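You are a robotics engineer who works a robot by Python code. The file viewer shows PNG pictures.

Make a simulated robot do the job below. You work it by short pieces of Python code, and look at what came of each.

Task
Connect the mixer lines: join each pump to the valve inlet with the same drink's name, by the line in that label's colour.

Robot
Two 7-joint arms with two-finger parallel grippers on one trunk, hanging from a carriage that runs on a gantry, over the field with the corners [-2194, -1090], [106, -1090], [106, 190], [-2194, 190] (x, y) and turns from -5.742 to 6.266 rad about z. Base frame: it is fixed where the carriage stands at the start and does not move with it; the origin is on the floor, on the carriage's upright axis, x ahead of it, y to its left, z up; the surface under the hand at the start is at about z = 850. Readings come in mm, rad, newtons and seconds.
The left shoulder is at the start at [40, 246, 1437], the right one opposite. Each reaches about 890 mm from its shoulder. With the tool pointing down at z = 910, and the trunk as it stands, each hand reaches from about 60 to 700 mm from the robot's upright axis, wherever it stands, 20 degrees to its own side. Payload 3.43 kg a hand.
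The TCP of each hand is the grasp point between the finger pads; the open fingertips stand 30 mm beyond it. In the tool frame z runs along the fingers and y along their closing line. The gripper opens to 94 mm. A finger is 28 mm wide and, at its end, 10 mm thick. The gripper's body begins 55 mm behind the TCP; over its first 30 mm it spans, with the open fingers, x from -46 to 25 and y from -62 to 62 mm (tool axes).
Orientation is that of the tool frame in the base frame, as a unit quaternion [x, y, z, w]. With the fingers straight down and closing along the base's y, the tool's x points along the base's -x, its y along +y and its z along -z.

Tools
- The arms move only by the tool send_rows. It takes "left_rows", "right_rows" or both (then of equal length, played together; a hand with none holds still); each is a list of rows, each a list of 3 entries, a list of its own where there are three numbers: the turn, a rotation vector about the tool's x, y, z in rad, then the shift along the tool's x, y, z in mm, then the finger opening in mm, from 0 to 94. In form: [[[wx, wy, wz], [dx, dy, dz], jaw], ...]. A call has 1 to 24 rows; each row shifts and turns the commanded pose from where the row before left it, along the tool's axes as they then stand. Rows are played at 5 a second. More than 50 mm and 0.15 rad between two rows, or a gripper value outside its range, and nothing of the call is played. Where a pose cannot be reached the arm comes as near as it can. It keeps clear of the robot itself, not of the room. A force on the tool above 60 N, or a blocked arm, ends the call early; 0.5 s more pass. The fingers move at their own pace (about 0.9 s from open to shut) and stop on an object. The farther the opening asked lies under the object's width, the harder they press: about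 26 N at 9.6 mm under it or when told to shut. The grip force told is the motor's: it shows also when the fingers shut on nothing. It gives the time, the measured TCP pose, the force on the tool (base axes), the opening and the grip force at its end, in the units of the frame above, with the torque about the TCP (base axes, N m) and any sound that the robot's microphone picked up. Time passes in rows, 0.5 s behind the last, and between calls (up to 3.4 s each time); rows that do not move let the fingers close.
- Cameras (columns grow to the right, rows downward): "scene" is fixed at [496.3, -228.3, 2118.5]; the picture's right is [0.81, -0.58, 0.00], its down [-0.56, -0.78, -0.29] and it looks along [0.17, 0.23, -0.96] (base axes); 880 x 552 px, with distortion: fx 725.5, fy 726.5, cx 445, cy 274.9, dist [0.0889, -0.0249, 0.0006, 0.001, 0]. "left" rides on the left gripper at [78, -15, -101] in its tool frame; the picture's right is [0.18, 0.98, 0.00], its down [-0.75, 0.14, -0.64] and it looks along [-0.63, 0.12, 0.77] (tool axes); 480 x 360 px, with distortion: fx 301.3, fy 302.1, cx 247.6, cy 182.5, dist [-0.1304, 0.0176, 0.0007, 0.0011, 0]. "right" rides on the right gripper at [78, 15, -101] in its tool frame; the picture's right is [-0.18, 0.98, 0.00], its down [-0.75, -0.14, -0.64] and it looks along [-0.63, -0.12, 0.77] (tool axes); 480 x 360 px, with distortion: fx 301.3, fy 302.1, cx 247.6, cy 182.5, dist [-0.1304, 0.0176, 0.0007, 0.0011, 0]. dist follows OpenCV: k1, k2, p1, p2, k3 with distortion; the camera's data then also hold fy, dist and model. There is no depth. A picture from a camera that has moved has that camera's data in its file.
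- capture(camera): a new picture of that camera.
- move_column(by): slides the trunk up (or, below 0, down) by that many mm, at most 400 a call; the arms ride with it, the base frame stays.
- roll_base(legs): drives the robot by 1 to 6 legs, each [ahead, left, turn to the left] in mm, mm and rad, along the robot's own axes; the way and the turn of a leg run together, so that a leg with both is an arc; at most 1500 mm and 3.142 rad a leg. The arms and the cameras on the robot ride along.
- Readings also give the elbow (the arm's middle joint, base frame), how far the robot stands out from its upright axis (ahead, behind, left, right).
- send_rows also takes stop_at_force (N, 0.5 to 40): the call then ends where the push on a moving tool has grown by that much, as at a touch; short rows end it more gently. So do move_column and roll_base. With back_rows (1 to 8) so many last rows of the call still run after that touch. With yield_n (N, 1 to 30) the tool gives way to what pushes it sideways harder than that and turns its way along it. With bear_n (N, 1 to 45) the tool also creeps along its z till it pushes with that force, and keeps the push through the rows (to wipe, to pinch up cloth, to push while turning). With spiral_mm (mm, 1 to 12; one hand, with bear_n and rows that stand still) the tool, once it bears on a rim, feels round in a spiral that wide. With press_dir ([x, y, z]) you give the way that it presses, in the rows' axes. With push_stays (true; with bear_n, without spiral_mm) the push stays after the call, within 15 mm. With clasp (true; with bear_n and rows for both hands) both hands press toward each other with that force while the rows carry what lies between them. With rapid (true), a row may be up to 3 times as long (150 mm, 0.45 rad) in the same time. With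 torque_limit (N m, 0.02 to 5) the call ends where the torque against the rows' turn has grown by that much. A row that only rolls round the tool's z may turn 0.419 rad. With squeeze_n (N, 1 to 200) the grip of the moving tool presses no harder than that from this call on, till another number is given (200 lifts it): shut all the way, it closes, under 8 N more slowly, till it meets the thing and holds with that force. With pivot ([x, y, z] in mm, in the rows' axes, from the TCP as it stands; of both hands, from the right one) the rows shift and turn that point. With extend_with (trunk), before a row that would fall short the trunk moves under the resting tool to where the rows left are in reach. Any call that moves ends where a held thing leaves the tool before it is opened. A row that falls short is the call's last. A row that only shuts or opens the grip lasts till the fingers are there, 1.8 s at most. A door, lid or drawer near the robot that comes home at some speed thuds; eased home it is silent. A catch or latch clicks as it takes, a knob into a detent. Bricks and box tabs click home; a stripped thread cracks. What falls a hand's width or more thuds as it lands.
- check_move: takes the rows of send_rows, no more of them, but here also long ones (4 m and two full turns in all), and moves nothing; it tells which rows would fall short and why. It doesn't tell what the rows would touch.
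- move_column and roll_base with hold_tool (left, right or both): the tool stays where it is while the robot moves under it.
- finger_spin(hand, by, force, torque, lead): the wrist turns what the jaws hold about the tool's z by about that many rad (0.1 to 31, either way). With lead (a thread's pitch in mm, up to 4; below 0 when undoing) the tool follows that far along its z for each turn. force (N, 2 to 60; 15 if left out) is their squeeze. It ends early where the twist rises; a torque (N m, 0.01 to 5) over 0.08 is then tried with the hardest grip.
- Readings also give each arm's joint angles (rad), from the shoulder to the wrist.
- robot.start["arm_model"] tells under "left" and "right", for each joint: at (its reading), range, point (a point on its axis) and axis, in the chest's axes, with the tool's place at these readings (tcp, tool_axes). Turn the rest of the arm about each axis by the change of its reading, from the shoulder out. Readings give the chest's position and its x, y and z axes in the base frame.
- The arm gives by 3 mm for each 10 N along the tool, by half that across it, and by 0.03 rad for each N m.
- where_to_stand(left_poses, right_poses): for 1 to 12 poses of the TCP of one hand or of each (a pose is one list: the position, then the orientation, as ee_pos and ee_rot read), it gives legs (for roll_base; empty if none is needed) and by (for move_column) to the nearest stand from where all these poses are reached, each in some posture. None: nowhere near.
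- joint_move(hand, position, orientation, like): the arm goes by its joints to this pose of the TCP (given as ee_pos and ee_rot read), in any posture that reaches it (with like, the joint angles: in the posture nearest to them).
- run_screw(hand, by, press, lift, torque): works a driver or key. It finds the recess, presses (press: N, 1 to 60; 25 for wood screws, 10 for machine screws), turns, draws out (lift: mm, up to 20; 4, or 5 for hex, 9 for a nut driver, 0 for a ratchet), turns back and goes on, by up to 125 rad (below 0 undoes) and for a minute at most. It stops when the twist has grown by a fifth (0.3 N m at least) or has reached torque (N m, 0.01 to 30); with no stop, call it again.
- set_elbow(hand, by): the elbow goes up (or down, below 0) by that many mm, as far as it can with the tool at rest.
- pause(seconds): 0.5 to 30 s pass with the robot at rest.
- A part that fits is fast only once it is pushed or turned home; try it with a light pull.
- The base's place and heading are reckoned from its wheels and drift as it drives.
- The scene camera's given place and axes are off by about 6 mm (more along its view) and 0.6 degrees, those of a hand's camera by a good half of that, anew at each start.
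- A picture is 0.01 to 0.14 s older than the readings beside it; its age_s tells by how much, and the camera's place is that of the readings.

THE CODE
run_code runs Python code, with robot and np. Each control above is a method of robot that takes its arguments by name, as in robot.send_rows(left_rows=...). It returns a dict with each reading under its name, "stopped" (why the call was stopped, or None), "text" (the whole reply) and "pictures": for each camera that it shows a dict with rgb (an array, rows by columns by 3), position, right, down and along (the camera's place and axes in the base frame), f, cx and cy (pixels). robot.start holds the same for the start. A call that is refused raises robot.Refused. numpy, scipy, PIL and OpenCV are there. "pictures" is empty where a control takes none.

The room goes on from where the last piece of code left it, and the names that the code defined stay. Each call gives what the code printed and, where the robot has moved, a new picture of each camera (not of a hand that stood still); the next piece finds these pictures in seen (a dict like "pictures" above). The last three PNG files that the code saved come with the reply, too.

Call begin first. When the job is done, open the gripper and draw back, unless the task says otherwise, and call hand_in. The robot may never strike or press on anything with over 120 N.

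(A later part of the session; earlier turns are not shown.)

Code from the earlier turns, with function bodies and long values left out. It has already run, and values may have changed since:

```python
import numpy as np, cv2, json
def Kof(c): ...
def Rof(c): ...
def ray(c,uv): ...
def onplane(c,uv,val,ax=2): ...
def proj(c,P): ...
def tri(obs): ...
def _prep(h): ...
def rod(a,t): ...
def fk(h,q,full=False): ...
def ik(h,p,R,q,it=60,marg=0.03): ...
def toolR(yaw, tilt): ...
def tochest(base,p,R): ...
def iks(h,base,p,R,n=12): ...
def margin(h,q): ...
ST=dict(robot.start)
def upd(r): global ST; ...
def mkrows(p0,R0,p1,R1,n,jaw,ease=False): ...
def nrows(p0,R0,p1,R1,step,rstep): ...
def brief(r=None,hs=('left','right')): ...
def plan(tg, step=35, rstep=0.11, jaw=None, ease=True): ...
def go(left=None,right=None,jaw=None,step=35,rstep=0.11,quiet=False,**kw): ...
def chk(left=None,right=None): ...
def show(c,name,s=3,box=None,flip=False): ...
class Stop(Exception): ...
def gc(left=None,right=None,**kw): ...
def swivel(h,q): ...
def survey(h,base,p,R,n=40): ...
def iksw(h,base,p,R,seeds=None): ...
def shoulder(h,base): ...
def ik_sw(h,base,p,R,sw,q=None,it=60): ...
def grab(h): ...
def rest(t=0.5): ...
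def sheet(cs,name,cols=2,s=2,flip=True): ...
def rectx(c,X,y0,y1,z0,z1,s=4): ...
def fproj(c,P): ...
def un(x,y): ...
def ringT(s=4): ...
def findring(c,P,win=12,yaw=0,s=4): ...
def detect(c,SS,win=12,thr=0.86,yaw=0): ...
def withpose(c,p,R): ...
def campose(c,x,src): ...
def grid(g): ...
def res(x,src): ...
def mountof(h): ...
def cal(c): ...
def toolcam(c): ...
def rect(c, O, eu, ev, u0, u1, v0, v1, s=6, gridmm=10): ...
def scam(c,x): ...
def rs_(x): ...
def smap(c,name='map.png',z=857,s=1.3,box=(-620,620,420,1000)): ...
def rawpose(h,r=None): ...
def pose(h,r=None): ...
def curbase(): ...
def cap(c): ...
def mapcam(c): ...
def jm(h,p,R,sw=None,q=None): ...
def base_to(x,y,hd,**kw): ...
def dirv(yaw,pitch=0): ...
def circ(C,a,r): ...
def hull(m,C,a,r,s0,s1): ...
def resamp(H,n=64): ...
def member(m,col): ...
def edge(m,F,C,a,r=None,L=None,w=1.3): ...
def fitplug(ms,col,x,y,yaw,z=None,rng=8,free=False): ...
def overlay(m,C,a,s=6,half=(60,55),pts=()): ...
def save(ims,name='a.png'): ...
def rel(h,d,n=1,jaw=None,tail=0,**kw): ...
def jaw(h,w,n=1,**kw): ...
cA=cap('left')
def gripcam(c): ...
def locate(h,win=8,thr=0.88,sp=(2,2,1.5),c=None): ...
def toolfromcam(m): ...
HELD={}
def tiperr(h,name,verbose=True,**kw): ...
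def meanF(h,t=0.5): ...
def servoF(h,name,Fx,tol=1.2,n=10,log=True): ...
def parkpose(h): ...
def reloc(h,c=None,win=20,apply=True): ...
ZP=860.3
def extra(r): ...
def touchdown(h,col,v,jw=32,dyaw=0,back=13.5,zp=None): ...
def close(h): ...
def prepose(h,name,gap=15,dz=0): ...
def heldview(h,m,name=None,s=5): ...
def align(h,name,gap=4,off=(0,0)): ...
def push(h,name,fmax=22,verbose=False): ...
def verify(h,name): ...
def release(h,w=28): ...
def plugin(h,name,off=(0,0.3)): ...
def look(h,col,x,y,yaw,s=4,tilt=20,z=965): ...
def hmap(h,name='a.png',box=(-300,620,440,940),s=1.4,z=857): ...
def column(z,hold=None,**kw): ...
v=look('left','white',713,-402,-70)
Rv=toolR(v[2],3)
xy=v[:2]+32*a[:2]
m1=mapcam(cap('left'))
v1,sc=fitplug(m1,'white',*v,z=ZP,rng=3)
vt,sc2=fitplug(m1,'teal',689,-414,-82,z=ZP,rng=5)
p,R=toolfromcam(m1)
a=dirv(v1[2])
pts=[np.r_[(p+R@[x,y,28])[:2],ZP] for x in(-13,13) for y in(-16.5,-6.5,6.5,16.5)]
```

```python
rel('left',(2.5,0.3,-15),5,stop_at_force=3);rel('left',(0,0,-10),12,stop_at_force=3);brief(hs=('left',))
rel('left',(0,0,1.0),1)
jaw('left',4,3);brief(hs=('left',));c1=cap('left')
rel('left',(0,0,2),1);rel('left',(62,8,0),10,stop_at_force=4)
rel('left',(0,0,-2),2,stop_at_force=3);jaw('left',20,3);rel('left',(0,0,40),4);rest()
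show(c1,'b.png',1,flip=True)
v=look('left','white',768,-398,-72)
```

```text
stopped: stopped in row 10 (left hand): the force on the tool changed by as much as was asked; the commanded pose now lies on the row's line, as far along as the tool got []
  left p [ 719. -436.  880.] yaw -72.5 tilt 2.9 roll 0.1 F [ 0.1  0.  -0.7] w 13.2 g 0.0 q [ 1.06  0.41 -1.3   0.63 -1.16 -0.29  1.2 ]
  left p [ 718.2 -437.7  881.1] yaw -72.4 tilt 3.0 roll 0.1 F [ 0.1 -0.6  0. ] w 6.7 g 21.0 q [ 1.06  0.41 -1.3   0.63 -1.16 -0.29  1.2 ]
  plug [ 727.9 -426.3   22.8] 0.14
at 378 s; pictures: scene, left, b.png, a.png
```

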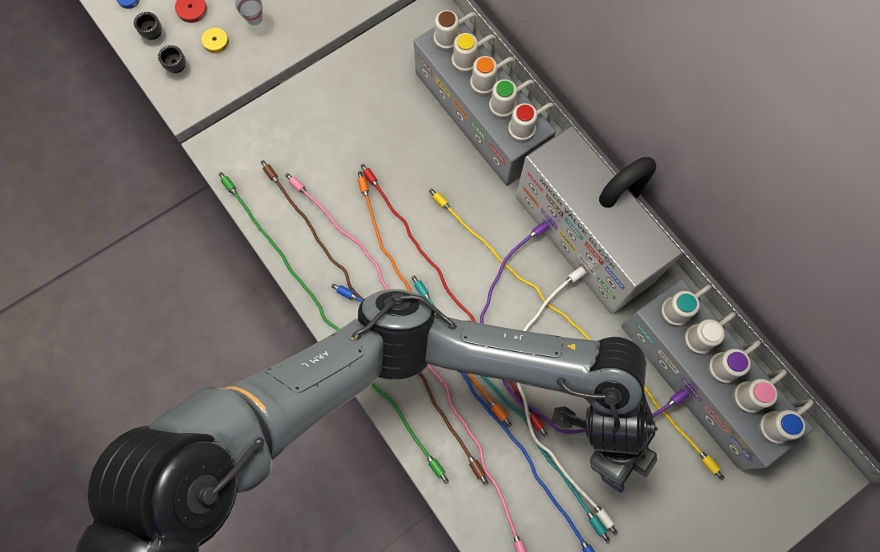

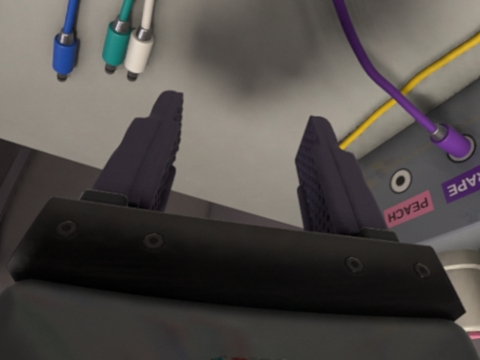

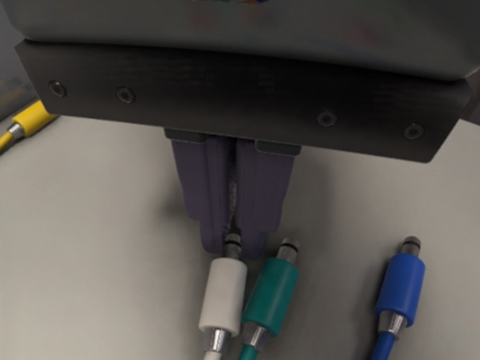

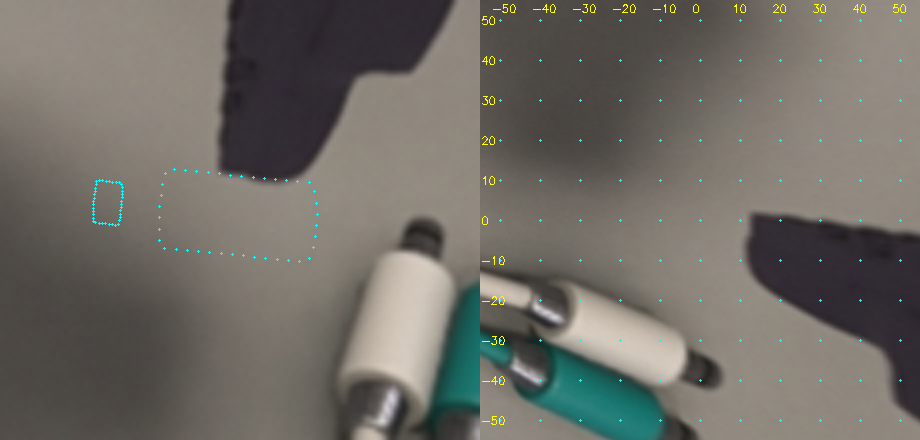

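```python
def stemlook(h,col,v,dy=0,ahead=32):
    a=dirv(v[2]);n=np.array([-a[1],a[0]]);Rv=toolR(v[2],3);xy=np.array(v[:2])+ahead*a[:2]+dy*n
    gc(**{h:[(np.r_[xy,940],Rv),(np.r_[xy,903],Rv)]},jaw=13,step=20,quiet=True);rest()
    m1=mapcam(cap(h));v1,sc=fitplug(m1,col,*v,z=ZP,rng=4);p,R=toolfromcam(m1);a=dirv(v1[2]);n=np.array([-a[1],a[0]])
    d=(p+R@[0,0,28])[:2]-v1[:2];print(v1,round(sc,2),'fingers ahead %.1f left %.1f'%(d@a[:2],d@n))
    pts=[np.r_[(p+R@[x,y,28])[:2],ZP] for x in(-13,13) for y in(-16.5,-6.5,6.5,16.5)]
    save([overlay(m1,np.r_[v1[:2],ZP],a,4,(70,60),pts)]);return v1
m1=mapcam(cap('left'));print(onplane(m1,(140,50),ZP),onplane(m1,(117,43),ZP))
v,sc=fitplug(m1,'white',*onplane(m1,(140,50),ZP)[:2],-78,z=ZP,rng=4);print(v,sc)
v=stemlook('left','white',v,dy=1)
```

```text
[ 694.4  -411.88  860.3 ] [ 678.05 -413.81  860.3 ]
[ 692.9  -413.76  -90.76] 0.6164352297782898
[ 692.44 -414.74  -88.83] 0.35 fingers ahead 33.5 left -2.0
at 381 s; pictures: scene, left, a.png
```

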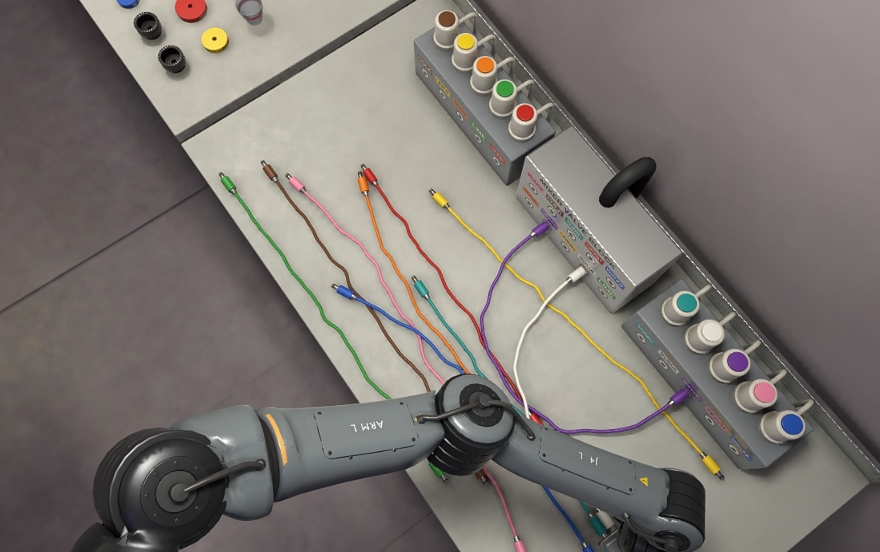

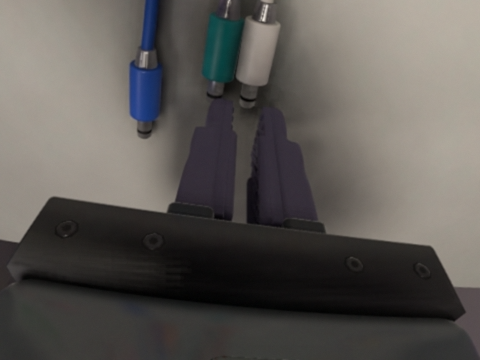

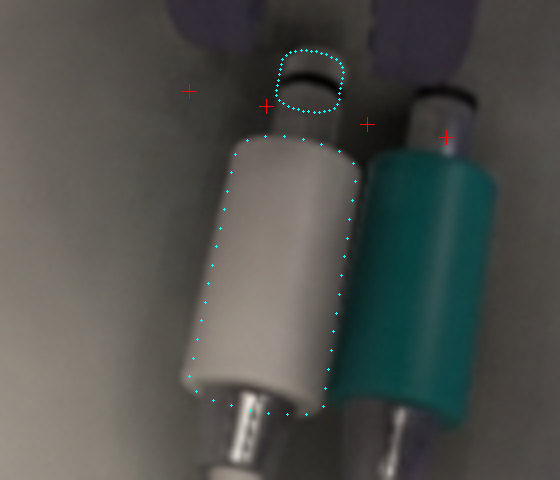

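```python
rel('left',(3.8,3.0,-8),4,stop_at_force=3);rest()
m1=mapcam(cap('left'));v1,sc=fitplug(m1,'white',*v,z=ZP,rng=2);p,R=toolfromcam(m1);a=dirv(v1[2]);n=np.array([-a[1],a[0]]);d=(p+R@[0,0,28])[:2]-v1[:2];print(v1,d@a[:2],d@n)
rel('left',np.r_[n*(1.8-d@n),0],2)
rel('left',(0,0,-19),24,stop_at_force=4);brief(hs=('left',))
```

```text
[ 692.6  -414.26  -90.4 ] 29.12137297435322 3.415490310119871
  stopped: stopped in row 8 (left hand): the force on the tool changed by as much as was asked; the commanded pose now lies on the row's line, as far along as the tool got []
  left p [ 694.5 -443.3  891.8] yaw -90.8 tilt 3.1 roll 0.0 F [ 1.3 -0.4  0.8] w 12.7 g 0.0 q [ 0.97  0.44 -1.05  0.77 -1.26 -0.49  0.89]
at 385 s; pictures: scene, left
```

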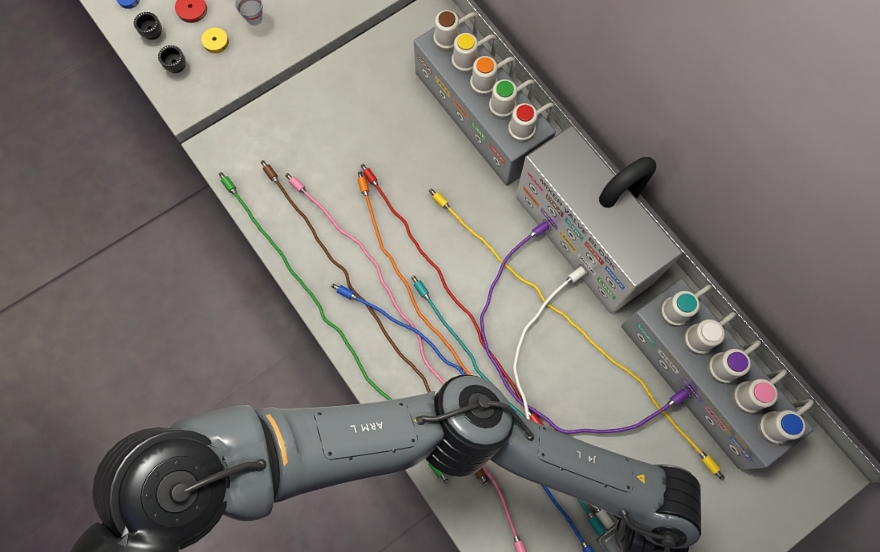

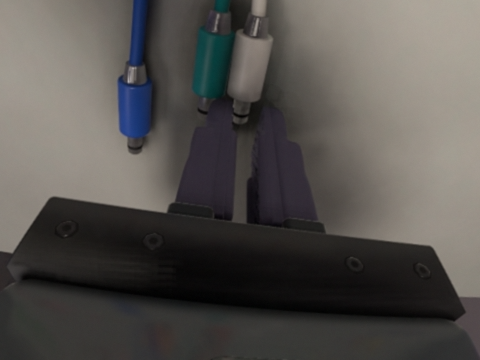

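```python
rel('left',(0,0,4),1);rel('left',(-0.5,-15,0),3);rel('left',(0,0,-9),3,stop_at_force=3);rel('left',(0,0,-8),10,stop_at_force=3);rel('left',(0,0,1.2),1);rest()
m1=mapcam(cap('left'));v1,sc=fitplug(m1,'white',*v,z=ZP,rng=2);p,R=toolfromcam(m1);a=dirv(v1[2]);n=np.array([-a[1],a[0]]);d=(p+R@[0,0,28])[:2]-v1[:2];print(v1,d@a[:2],d@n)
rel('left',np.r_[n*(1.0-d@n),0],2)
rel('left',np.r_[-a[:2]*(d@a[:2]-29),0],10,stop_at_force=4);brief(hs=('left',))
show(cap('left'),'a.png',4,(170,20,330,170),flip=True)
```

```text
stopped: stopped in row 9 (left hand): the force on the tool changed by as much as was asked; the commanded pose now lies on the row's line, as far along as the tool got []
[ 692.48 -415.03  -89.01] 45.095976370831664 -0.7320630508224463
  left p [ 695.2 -440.8  882.4] yaw -90.8 tilt 3.0 roll 0.1 F [-0.4  0.1  0.3] w 12.8 g 0.0 q [ 0.97  0.42 -1.06  0.73 -1.23 -0.49  0.86]
at 394 s; pictures: scene, left, a.png
```

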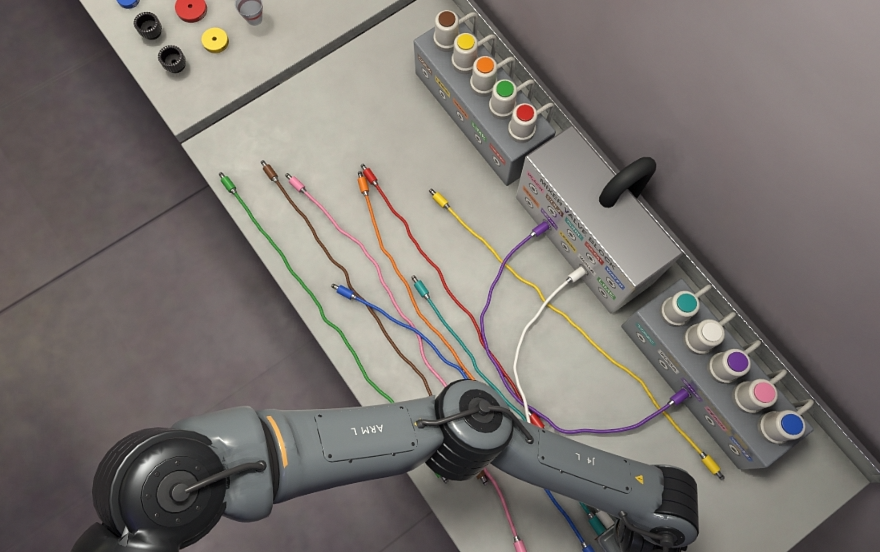

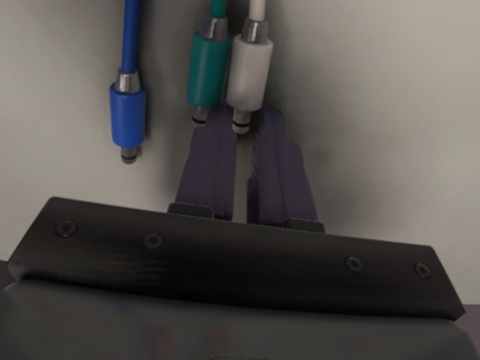

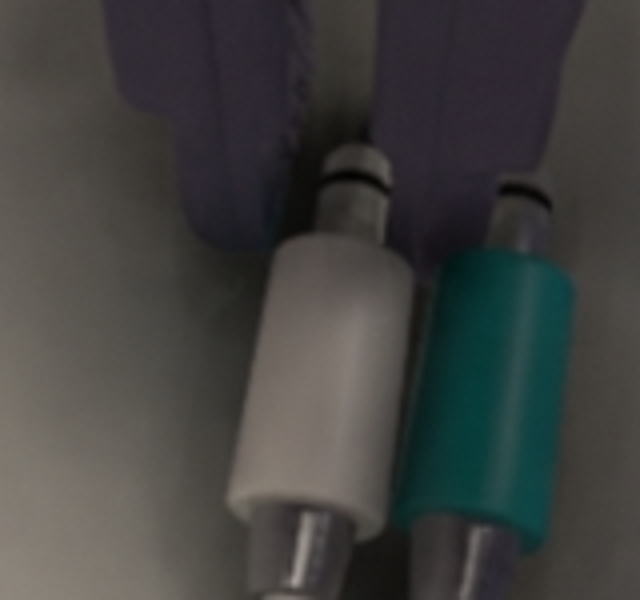

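```python
rest();m1=mapcam(cap('left'));p,R=toolfromcam(m1)
ims=[]
for col,g in(('white',(692.5,-412,-90)),('teal',(677,-411,-92))):
    v1,sc=fitplug(m1,col,*g,z=ZP,rng=6);a=dirv(v1[2]);n=np.array([-a[1],a[0]]);d=(p+R@[0,0,28])[:2]-v1[:2];print(col,v1,sc,d@a[:2],d@n)
    pts=[p+R@[13,y,z] for z in(27.6,16) for y in(-16.4,-6.4,6.4,16.4)]
    ims.append(overlay(m1,np.r_[v1[:2],ZP],a,5,(60,65),pts))
save(ims);print(meanF('left'))
```

```text
white [ 692.65 -413.25  -87.9 ] 0.281441867351532 30.600182266814397 0.6567516360924953
teal [ 675.58 -414.56  -92.74] 0.323751300573349 28.31432537103474 20.22578228269237
[ 0.11 -0.22  0.16]
at 396 s; pictures: scene, a.png
```

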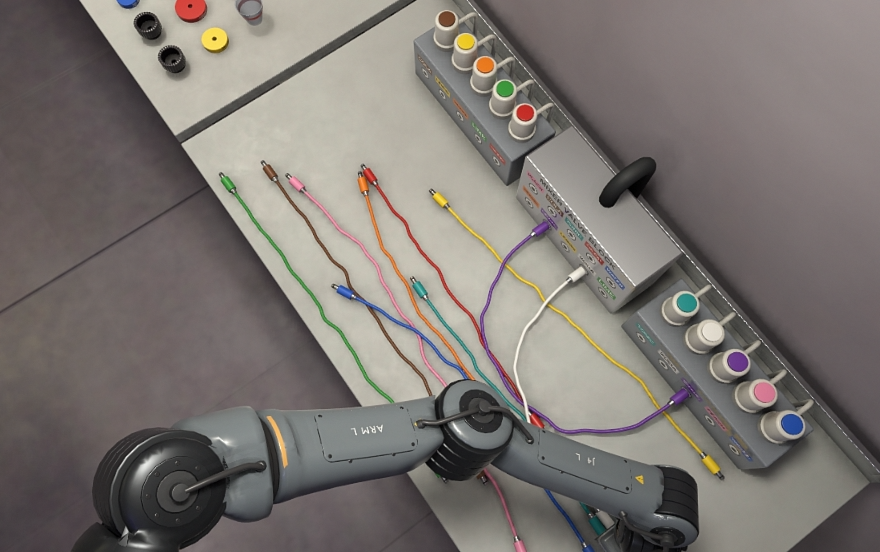

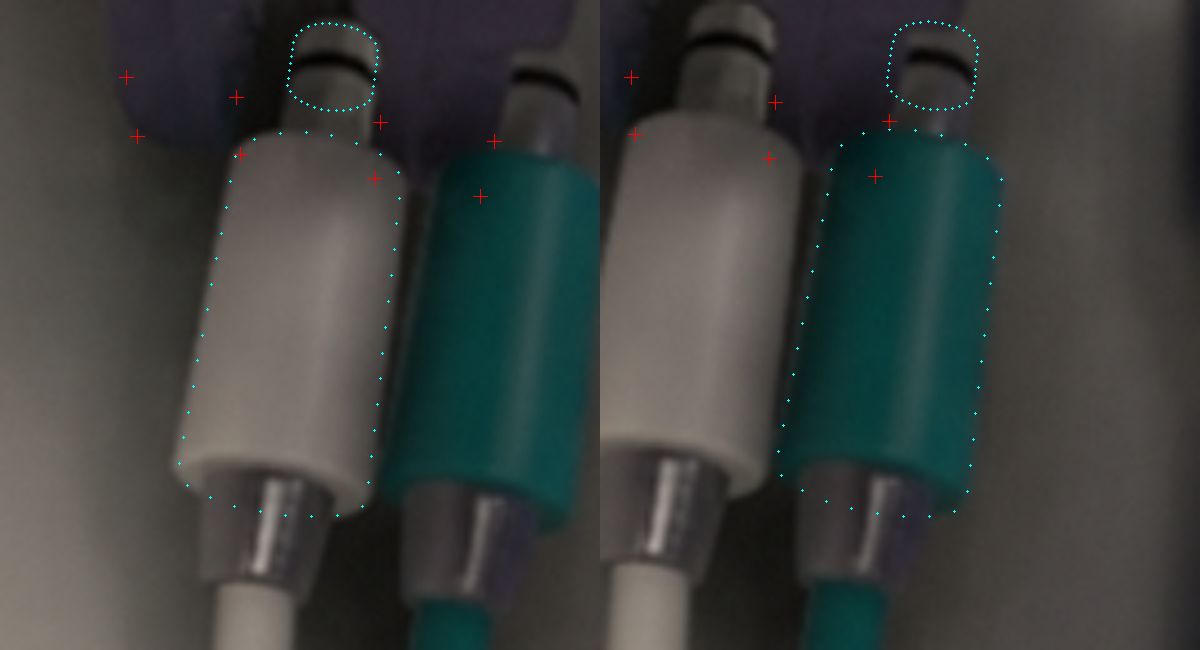

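```python
jaw('left',0,3);brief(hs=('left',))
rel('left',(10,0,12),4,stop_at_force=4)
gc(left=[([760,-460,1000],toolR(-85,8)),([815,-500,985],toolR(-82,8))],step=10,stop_at_force=4);rest()
s1=cap('scene');c1=cap('left')
gc(left=([815,-502,895],toolR(-82,3)),step=8,stop_at_force=3);print(meanF('left'))
show(c1,'b.png',1,flip=True)
```

```text
left p [ 695.6 -440.9  882.6] yaw -90.9 tilt 3.0 roll 0.1 F [ 0.  -0.1 -0.6] w 6.6 g 25.9 q [ 0.97  0.42 -1.06  0.73 -1.23 -0.49  0.85]
  left p [ 814.1 -499.8  984.9] yaw -82.1 tilt 7.7 roll 0.1 F [-0.4 -0.3  0.5] w 6.6 g 26.4 q [ 1.18  0.19 -0.02  0.13 -0.49 -1.18 -0.32]
Traceback (most recent call last):
  File "code55", line 6, in <module>
    gc(left=([815,-502,895],toolR(-82,3)),step=8,stop_at_force=3);print(meanF('left'))
    ~~^^^^^^^^^^^^^^^^^^^^^^^^^^^^^^^^^^^^^^^^^^^^^^^^^^^^^^^^^^^
  File "code5", line 6, in gc
    raise Stop(c['text'])
Stop: left hand would fall short: row 1 (row 1: the arm is stretched; short by 72.0 mm and 0.052 rad; the last pose is in reach with the trunk moved by -100.0 mm; with extend_with the robot looks for a place from which the rows are in reach)
at 407 s; pictures: scene, left
```

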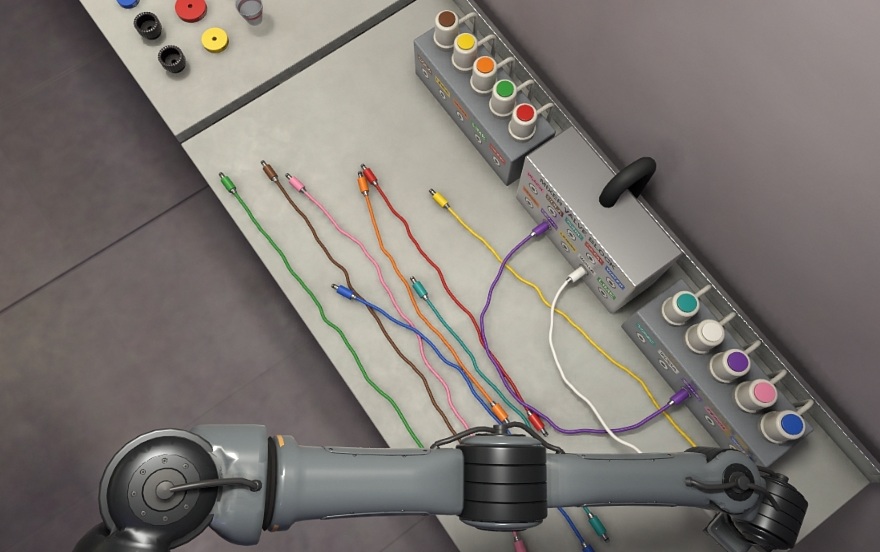

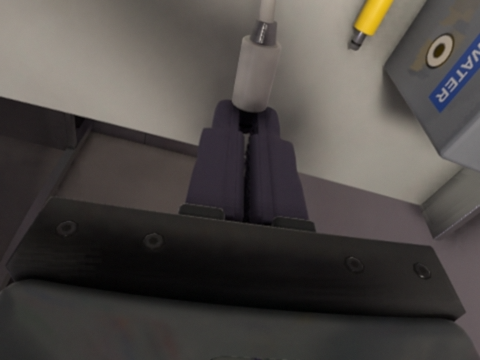

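```python
base_to(95,-310,np.degrees(curbase()[2]),hold_tool='left');brief();print(ST['left_elbow'])
r=upd(robot.set_elbow(hand='left',by=120));print(r['stopped'],extra(r));brief(hs=('left',));print(ST['left_elbow'])
print(chk(left=([812,-498,885],toolR(-82,6)))['text'])
```

```text
base None [] [  95.3 -307.8  -46.5 1396.6]
  left p [ 812.2 -502.7  984.1] yaw -82.3 tilt 7.9 roll -0.3 F [ 0.5  0.5 -0.5] w 6.6 g 25.5 q [ 1.    0.46 -0.38  0.54 -1.35 -0.88  0.55]
  right p [ 209.1 -847.6 1170.4] yaw -46.5 tilt 22.0 roll -0.1 F [-1.   0.5  0.6] w 93.6 g 0.0 q [ 1.97  1.05 -1.97  2.17 -1.25 -0.21  2.66]
[592.3, -272.2, 1258.3]
None []
  left p [ 812.5 -503.8  985.8] yaw -82.3 tilt 7.9 roll -0.3 F [-0.3 -0.5 -0.1] w 6.6 g 26.4 q [ 1.54  0.56 -2.21  0.88 -0.88  0.4   1.43]
[622.0, -277.2, 1373.1]
every row is in reach
at 412 s; pictures: scene, right, left
```

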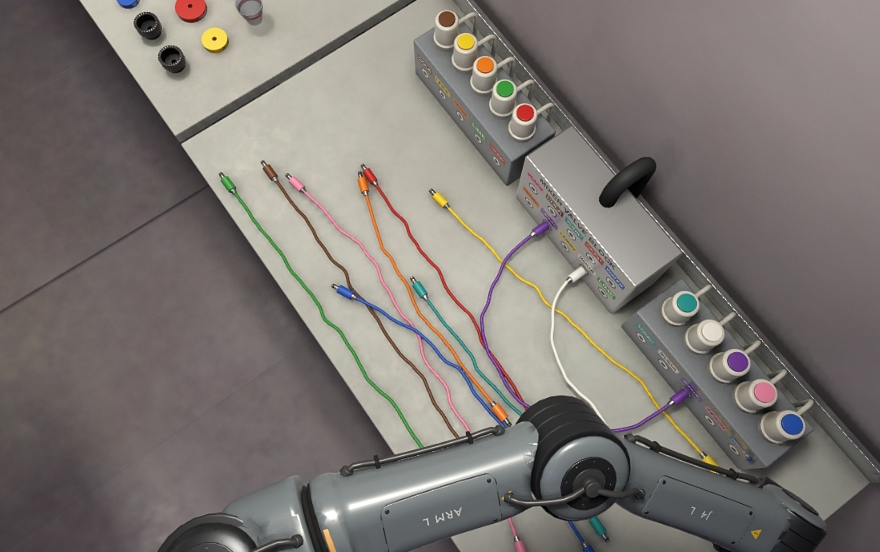

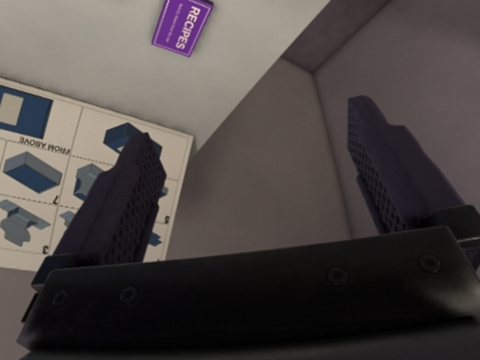

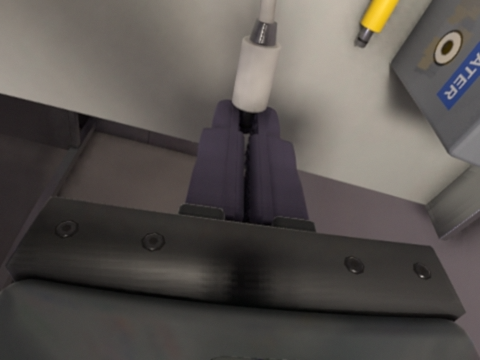

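```python
gc(left=([815,-512,892],toolR(-82,4)),step=8,stop_at_force=3)
rel('left',(0,0,-12),14,stop_at_force=3);brief(hs=('left',))
jaw('left',12,4);c1=cap('left');jaw('left',24,4);rest(1);c2=cap('left')
rel('left',(0,0,35),5);rest(1);c3=cap('left')
save([c['rgb'][::-1,::-1] for c in(c1,c2,c3)])
```

```text
left p [ 816.2 -510.4  892.1] yaw -82.0 tilt 4.4 roll 0.0 F [-0.5  0.4 -0.2] w 6.6 g 25.8 q [ 1.24  0.24 -2.48  0.27 -0.68  0.75  1.54]
  stopped: stopped in row 12 (left hand): the force on the tool changed by as much as was asked; the commanded pose now lies on the row's line, as far along as the tool got []
  left p [ 815.  -511.   883.4] yaw -82.0 tilt 4.4 roll -0.1 F [-0.2  0.2  1.5] w 6.6 g 26.1 q [ 1.2   0.22 -2.55  0.23 -0.61  0.8   1.61]
at 425 s; pictures: scene, left, a.png
```

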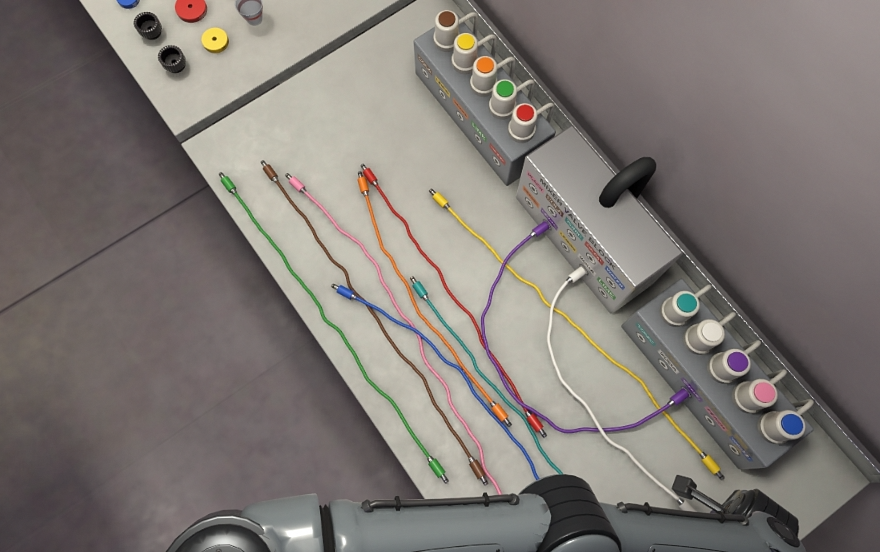

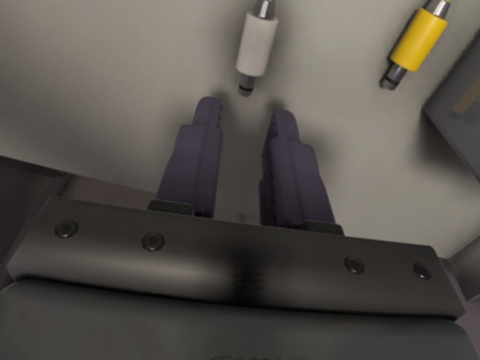

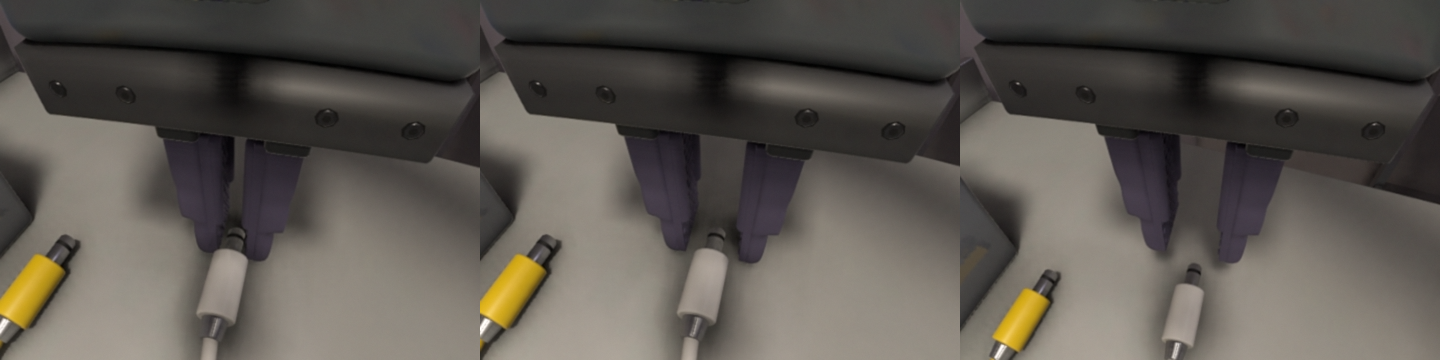

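```python
v,sc=fitplug(mapcam(c3),'white',811,-483,-84,z=ZP,rng=6);print(v,sc)
v=look('left','white',*v)
im=touchdown('left','white',v,jw=30,back=14)
save([overlay(gripcam(c),np.array([12.9,0.,-23]),dirv(0),5,(40,50)) for c in(cA,HELD['left']['c'])])
```

```text
[ 810.93 -481.89  -82.91] 0.3432016372680664
  plug [ 810.7 -481.6  -83.5] 0.3
  in hand frame [13.6  0.7 -0.2] 0.19
  stopped: stopped in row 8 (left hand): the force on the tool changed by as much as was asked; the commanded pose now lies on the row's line, as far along as the tool got []
  left p [ 811.8 -467.8  882.2] yaw -83.6 tilt 30.1 roll 0.0 F [-0.2 -1.   0.5] w 29.7 g 0.7 q [ 1.2   0.81 -1.96  0.98 -0.36  0.3   1.3 ]
  at touch [12.  -1.3 -2.3] 0.19
at 434 s; pictures: scene, left, a.png
```

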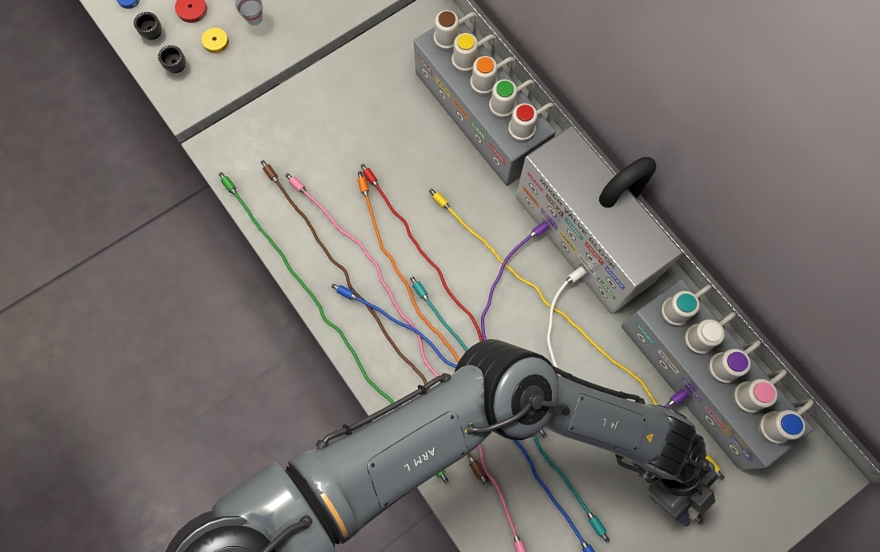

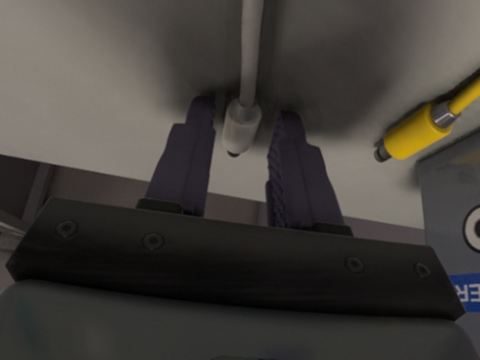

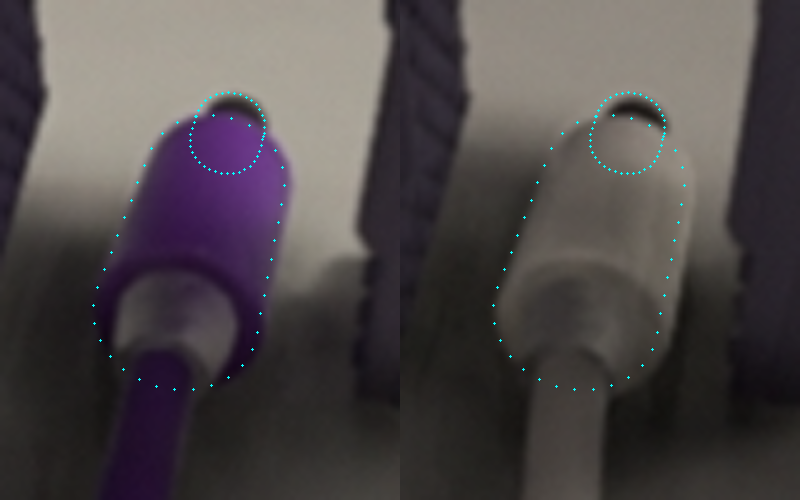

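```python
HELD['left']['w']=np.array([12.6,0,0]);close('left')
gc(left=[([820,-420,990],toolR(-75,30)),([850,-290,1020],toolR(-5,30)),prepose('left','Pwhite',18,70),prepose('left','Pwhite',14)],step=22,rstep=0.08);rest()
e,m,n=tiperr('left','Pwhite')
plugin('left','Pwhite',off=(0,0.0))
```

```text
width 14.3 grip 25.9
  closed [11.7  1.4  2.5] 0.19
  left p [ 866.8 -277.9  921.4] yaw 0.0 tilt 30.0 roll 0.0 F [0.5 0.4 0.2] w 14.3 g 25.8 q [ 1.25  1.14 -1.9   1.36 -0.66 -0.46  2.56]
  tip-socket [-15.5  -0.3  -1.8] axis yaw 0.1 pitch -0.0 rings 2 corr [-0.3 -1.1 -0.2] rms 0.01
  aligned [-3.1  0.5 -0.6] rings 3
  stopped: None ['heard: snap']
  depth/force -1.7/0 0.2/0 1.9/2 3.2/4 6.5/3 7.0/6 7.5/8 8.3/10 8.6/12 9.2/13 12.2/10 12.2/14 snap True e [12.2 -0.3 -0.4] F [-14.13  -0.28   0.97]
  pull F [ 4.14  0.71 -0.6 ] e [12.3 -0.2  0.1]
Pwhite OK 4
at 479 s; pictures: scene, left, a.png
```

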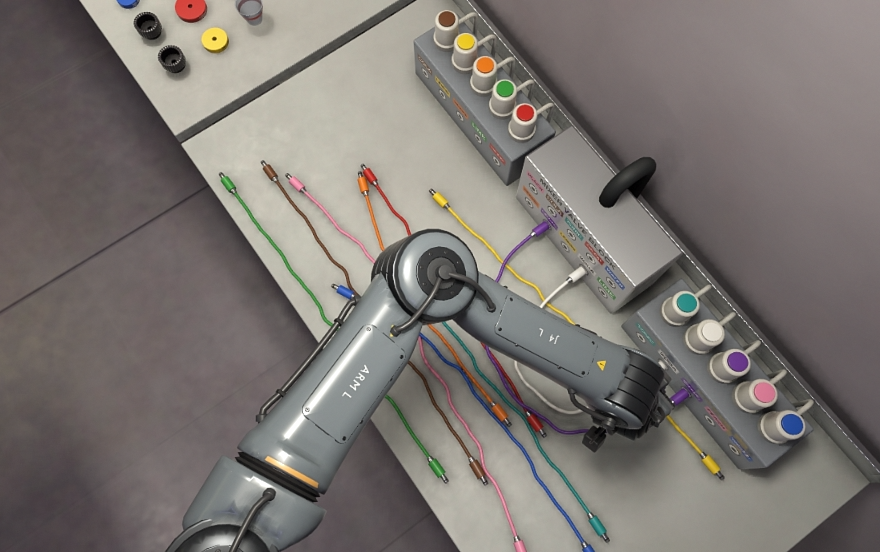

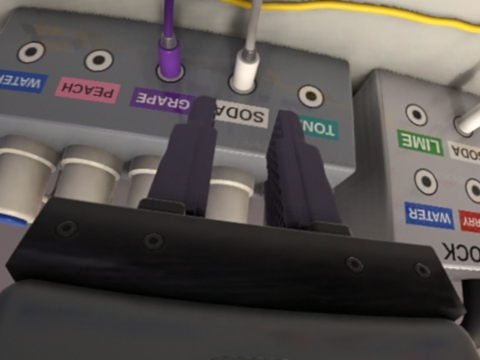

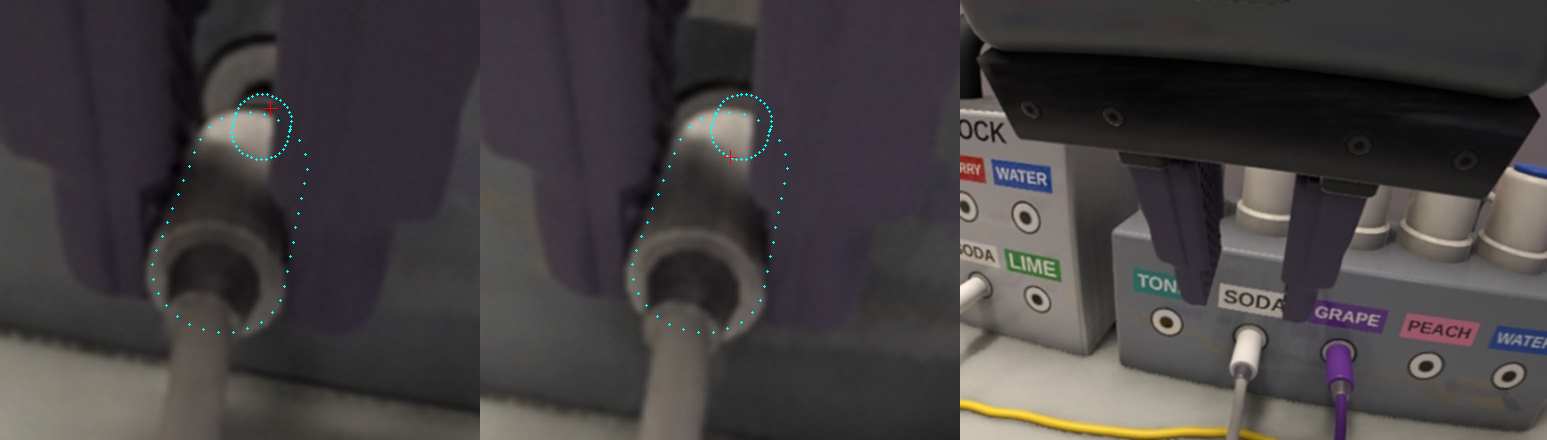

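```python
def overview(y=None,hd=None,x=-200):
    b=curbase();base_to(x,b[1] if y is None else y,np.degrees(b[2]) if hd is None else hd);rest();s=cap('scene');smap(s,box=(-600,600,440,980),s=1.25);return s
gc(left=parkpose('left'),quiet=True)
sc_=overview(0,0)
```

```text
base None [] [-200.7   -0.5    0.3 1395.5]
at 487 s; pictures: scene, right, left, map.png
```

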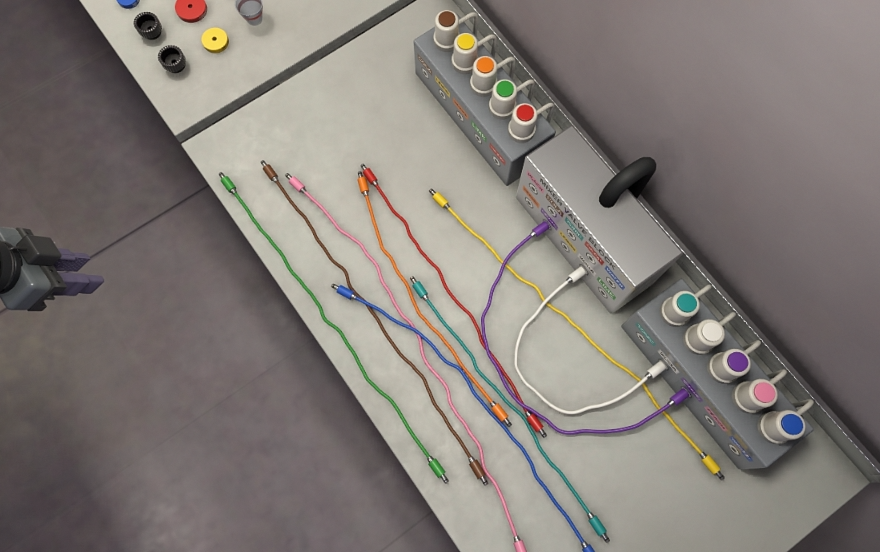

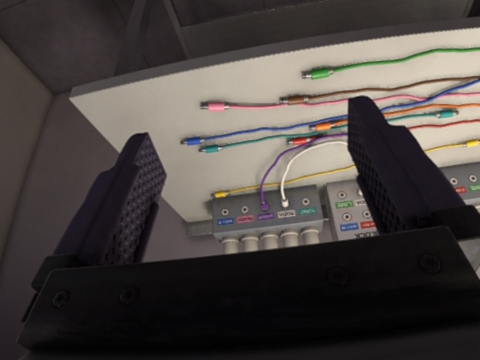

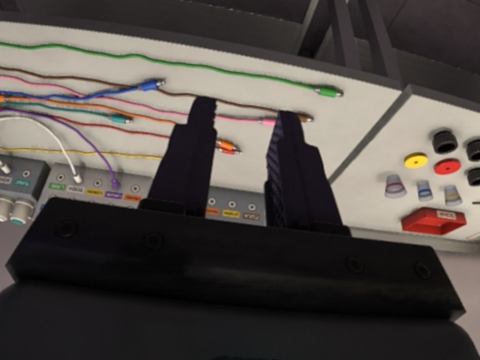

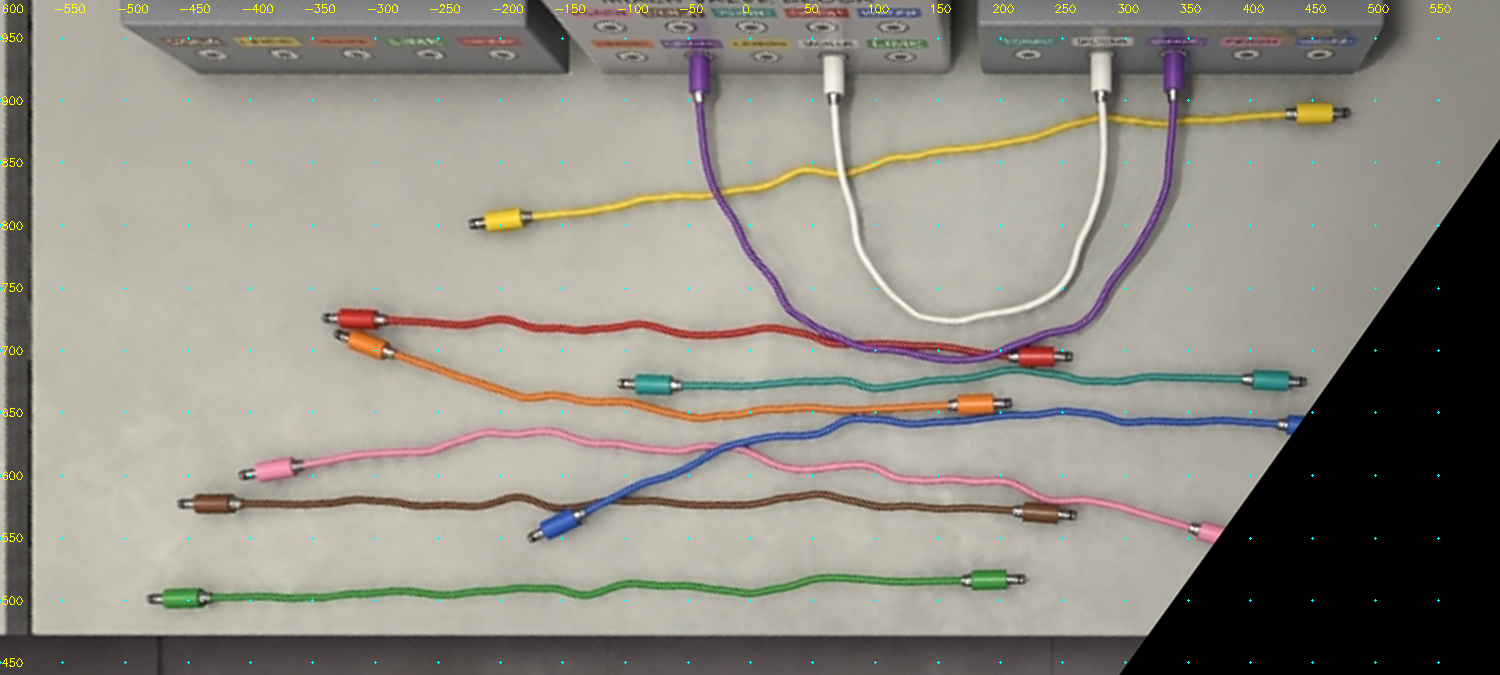

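```python
base_to(92,185,50)
gc(right=([720,200,1040],toolR(25,22)),jaw=94,quiet=True);rest();reloc('right')
v=look('right','yellow',805,199,95)
save([touchdown('right','yellow',v,jw=32)],'b.png')
```

```text
base None [] [  87.5  184.5   48.3 1394.9]
  reloc 6 [-0.2 -1.2  0.2  0.  -0.1 -1.5] rms 0.02
  plug [803.7 195.4  97.4] 0.49
  in hand frame [11.4 -1.1 -0.3] 0.42
  stopped: stopped in row 10 (right hand): the force on the tool changed by as much as was asked; the commanded pose now lies on the row's line, as far along as the tool got []
  right p [804.  180.1 883.6] yaw 97.5 tilt 29.8 roll -0.1 F [-0.2  0.4 -0.3] w 31.9 g 0.0 q [ 1.19  1.15 -2.07  1.1  -0.3   0.53  0.95]
  at touch [14.7  1.  -0.3] 0.39
at 504 s; pictures: scene, right, left, a.png, b.png
```

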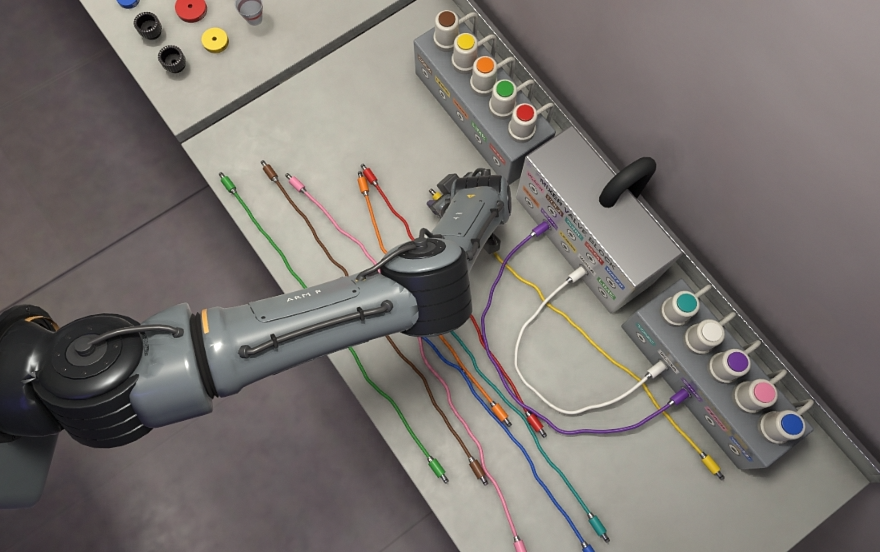

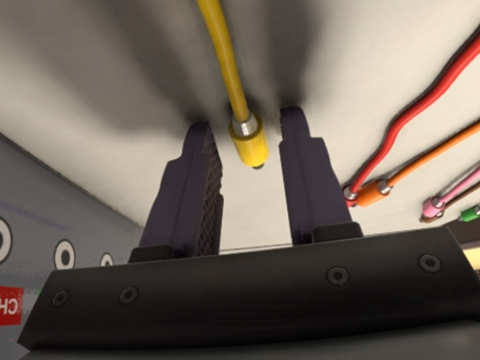

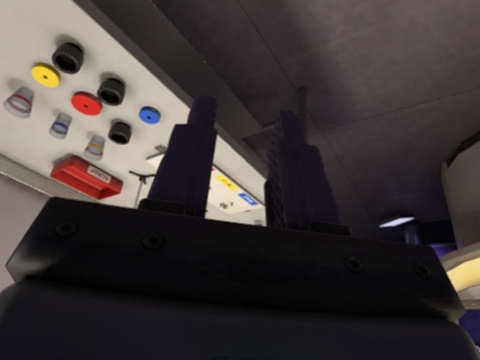

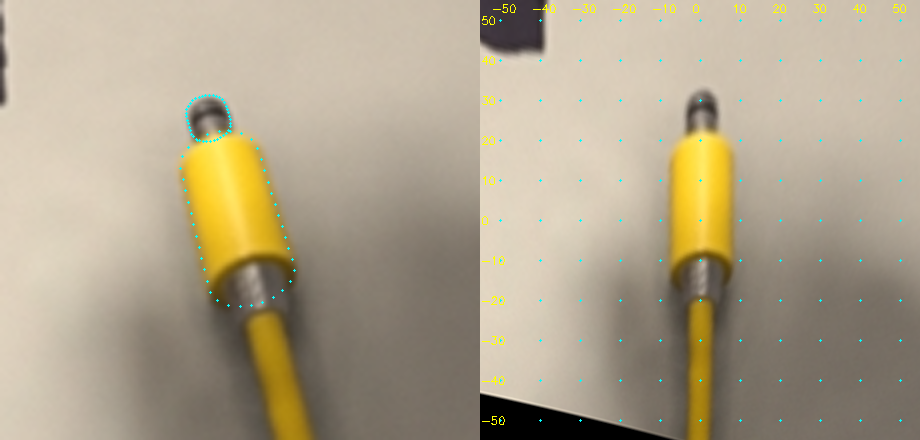

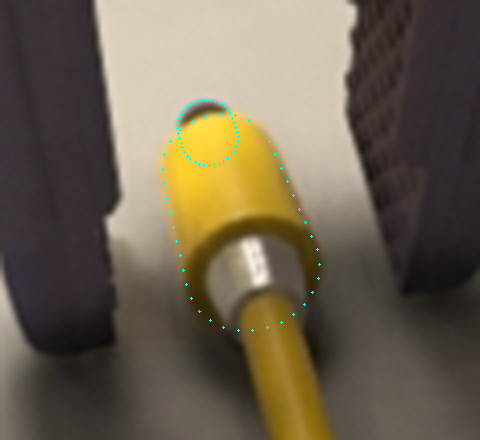

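```python
close('right')
gc(right=[([795,380,930],toolR(92,30)),([790,490,1000],toolR(90,30))],step=10,stop_at_force=3);print(meanF('right'))
print(chk(right=([790,550,1130],toolR(85,30)))['text'])
smap(cap('scene'),box=(-600,500,600,980),s=1.25);
```

```text
width 14.2 grip 25.7
  closed [13.4  0.2 -0.8] 0.24
  right p [ 789.2  489.9 1000.8] yaw 90.0 tilt 30.2 roll -0.2 F [ 0.8 -0.4  0.3] w 14.2 g 25.8 q [ 1.43  0.63 -1.93  0.92 -0.62  0.34  1.32]
[-0.15 -0.16 -0.53]
every row is in reach
at 521 s; pictures: scene, right, map.png
```

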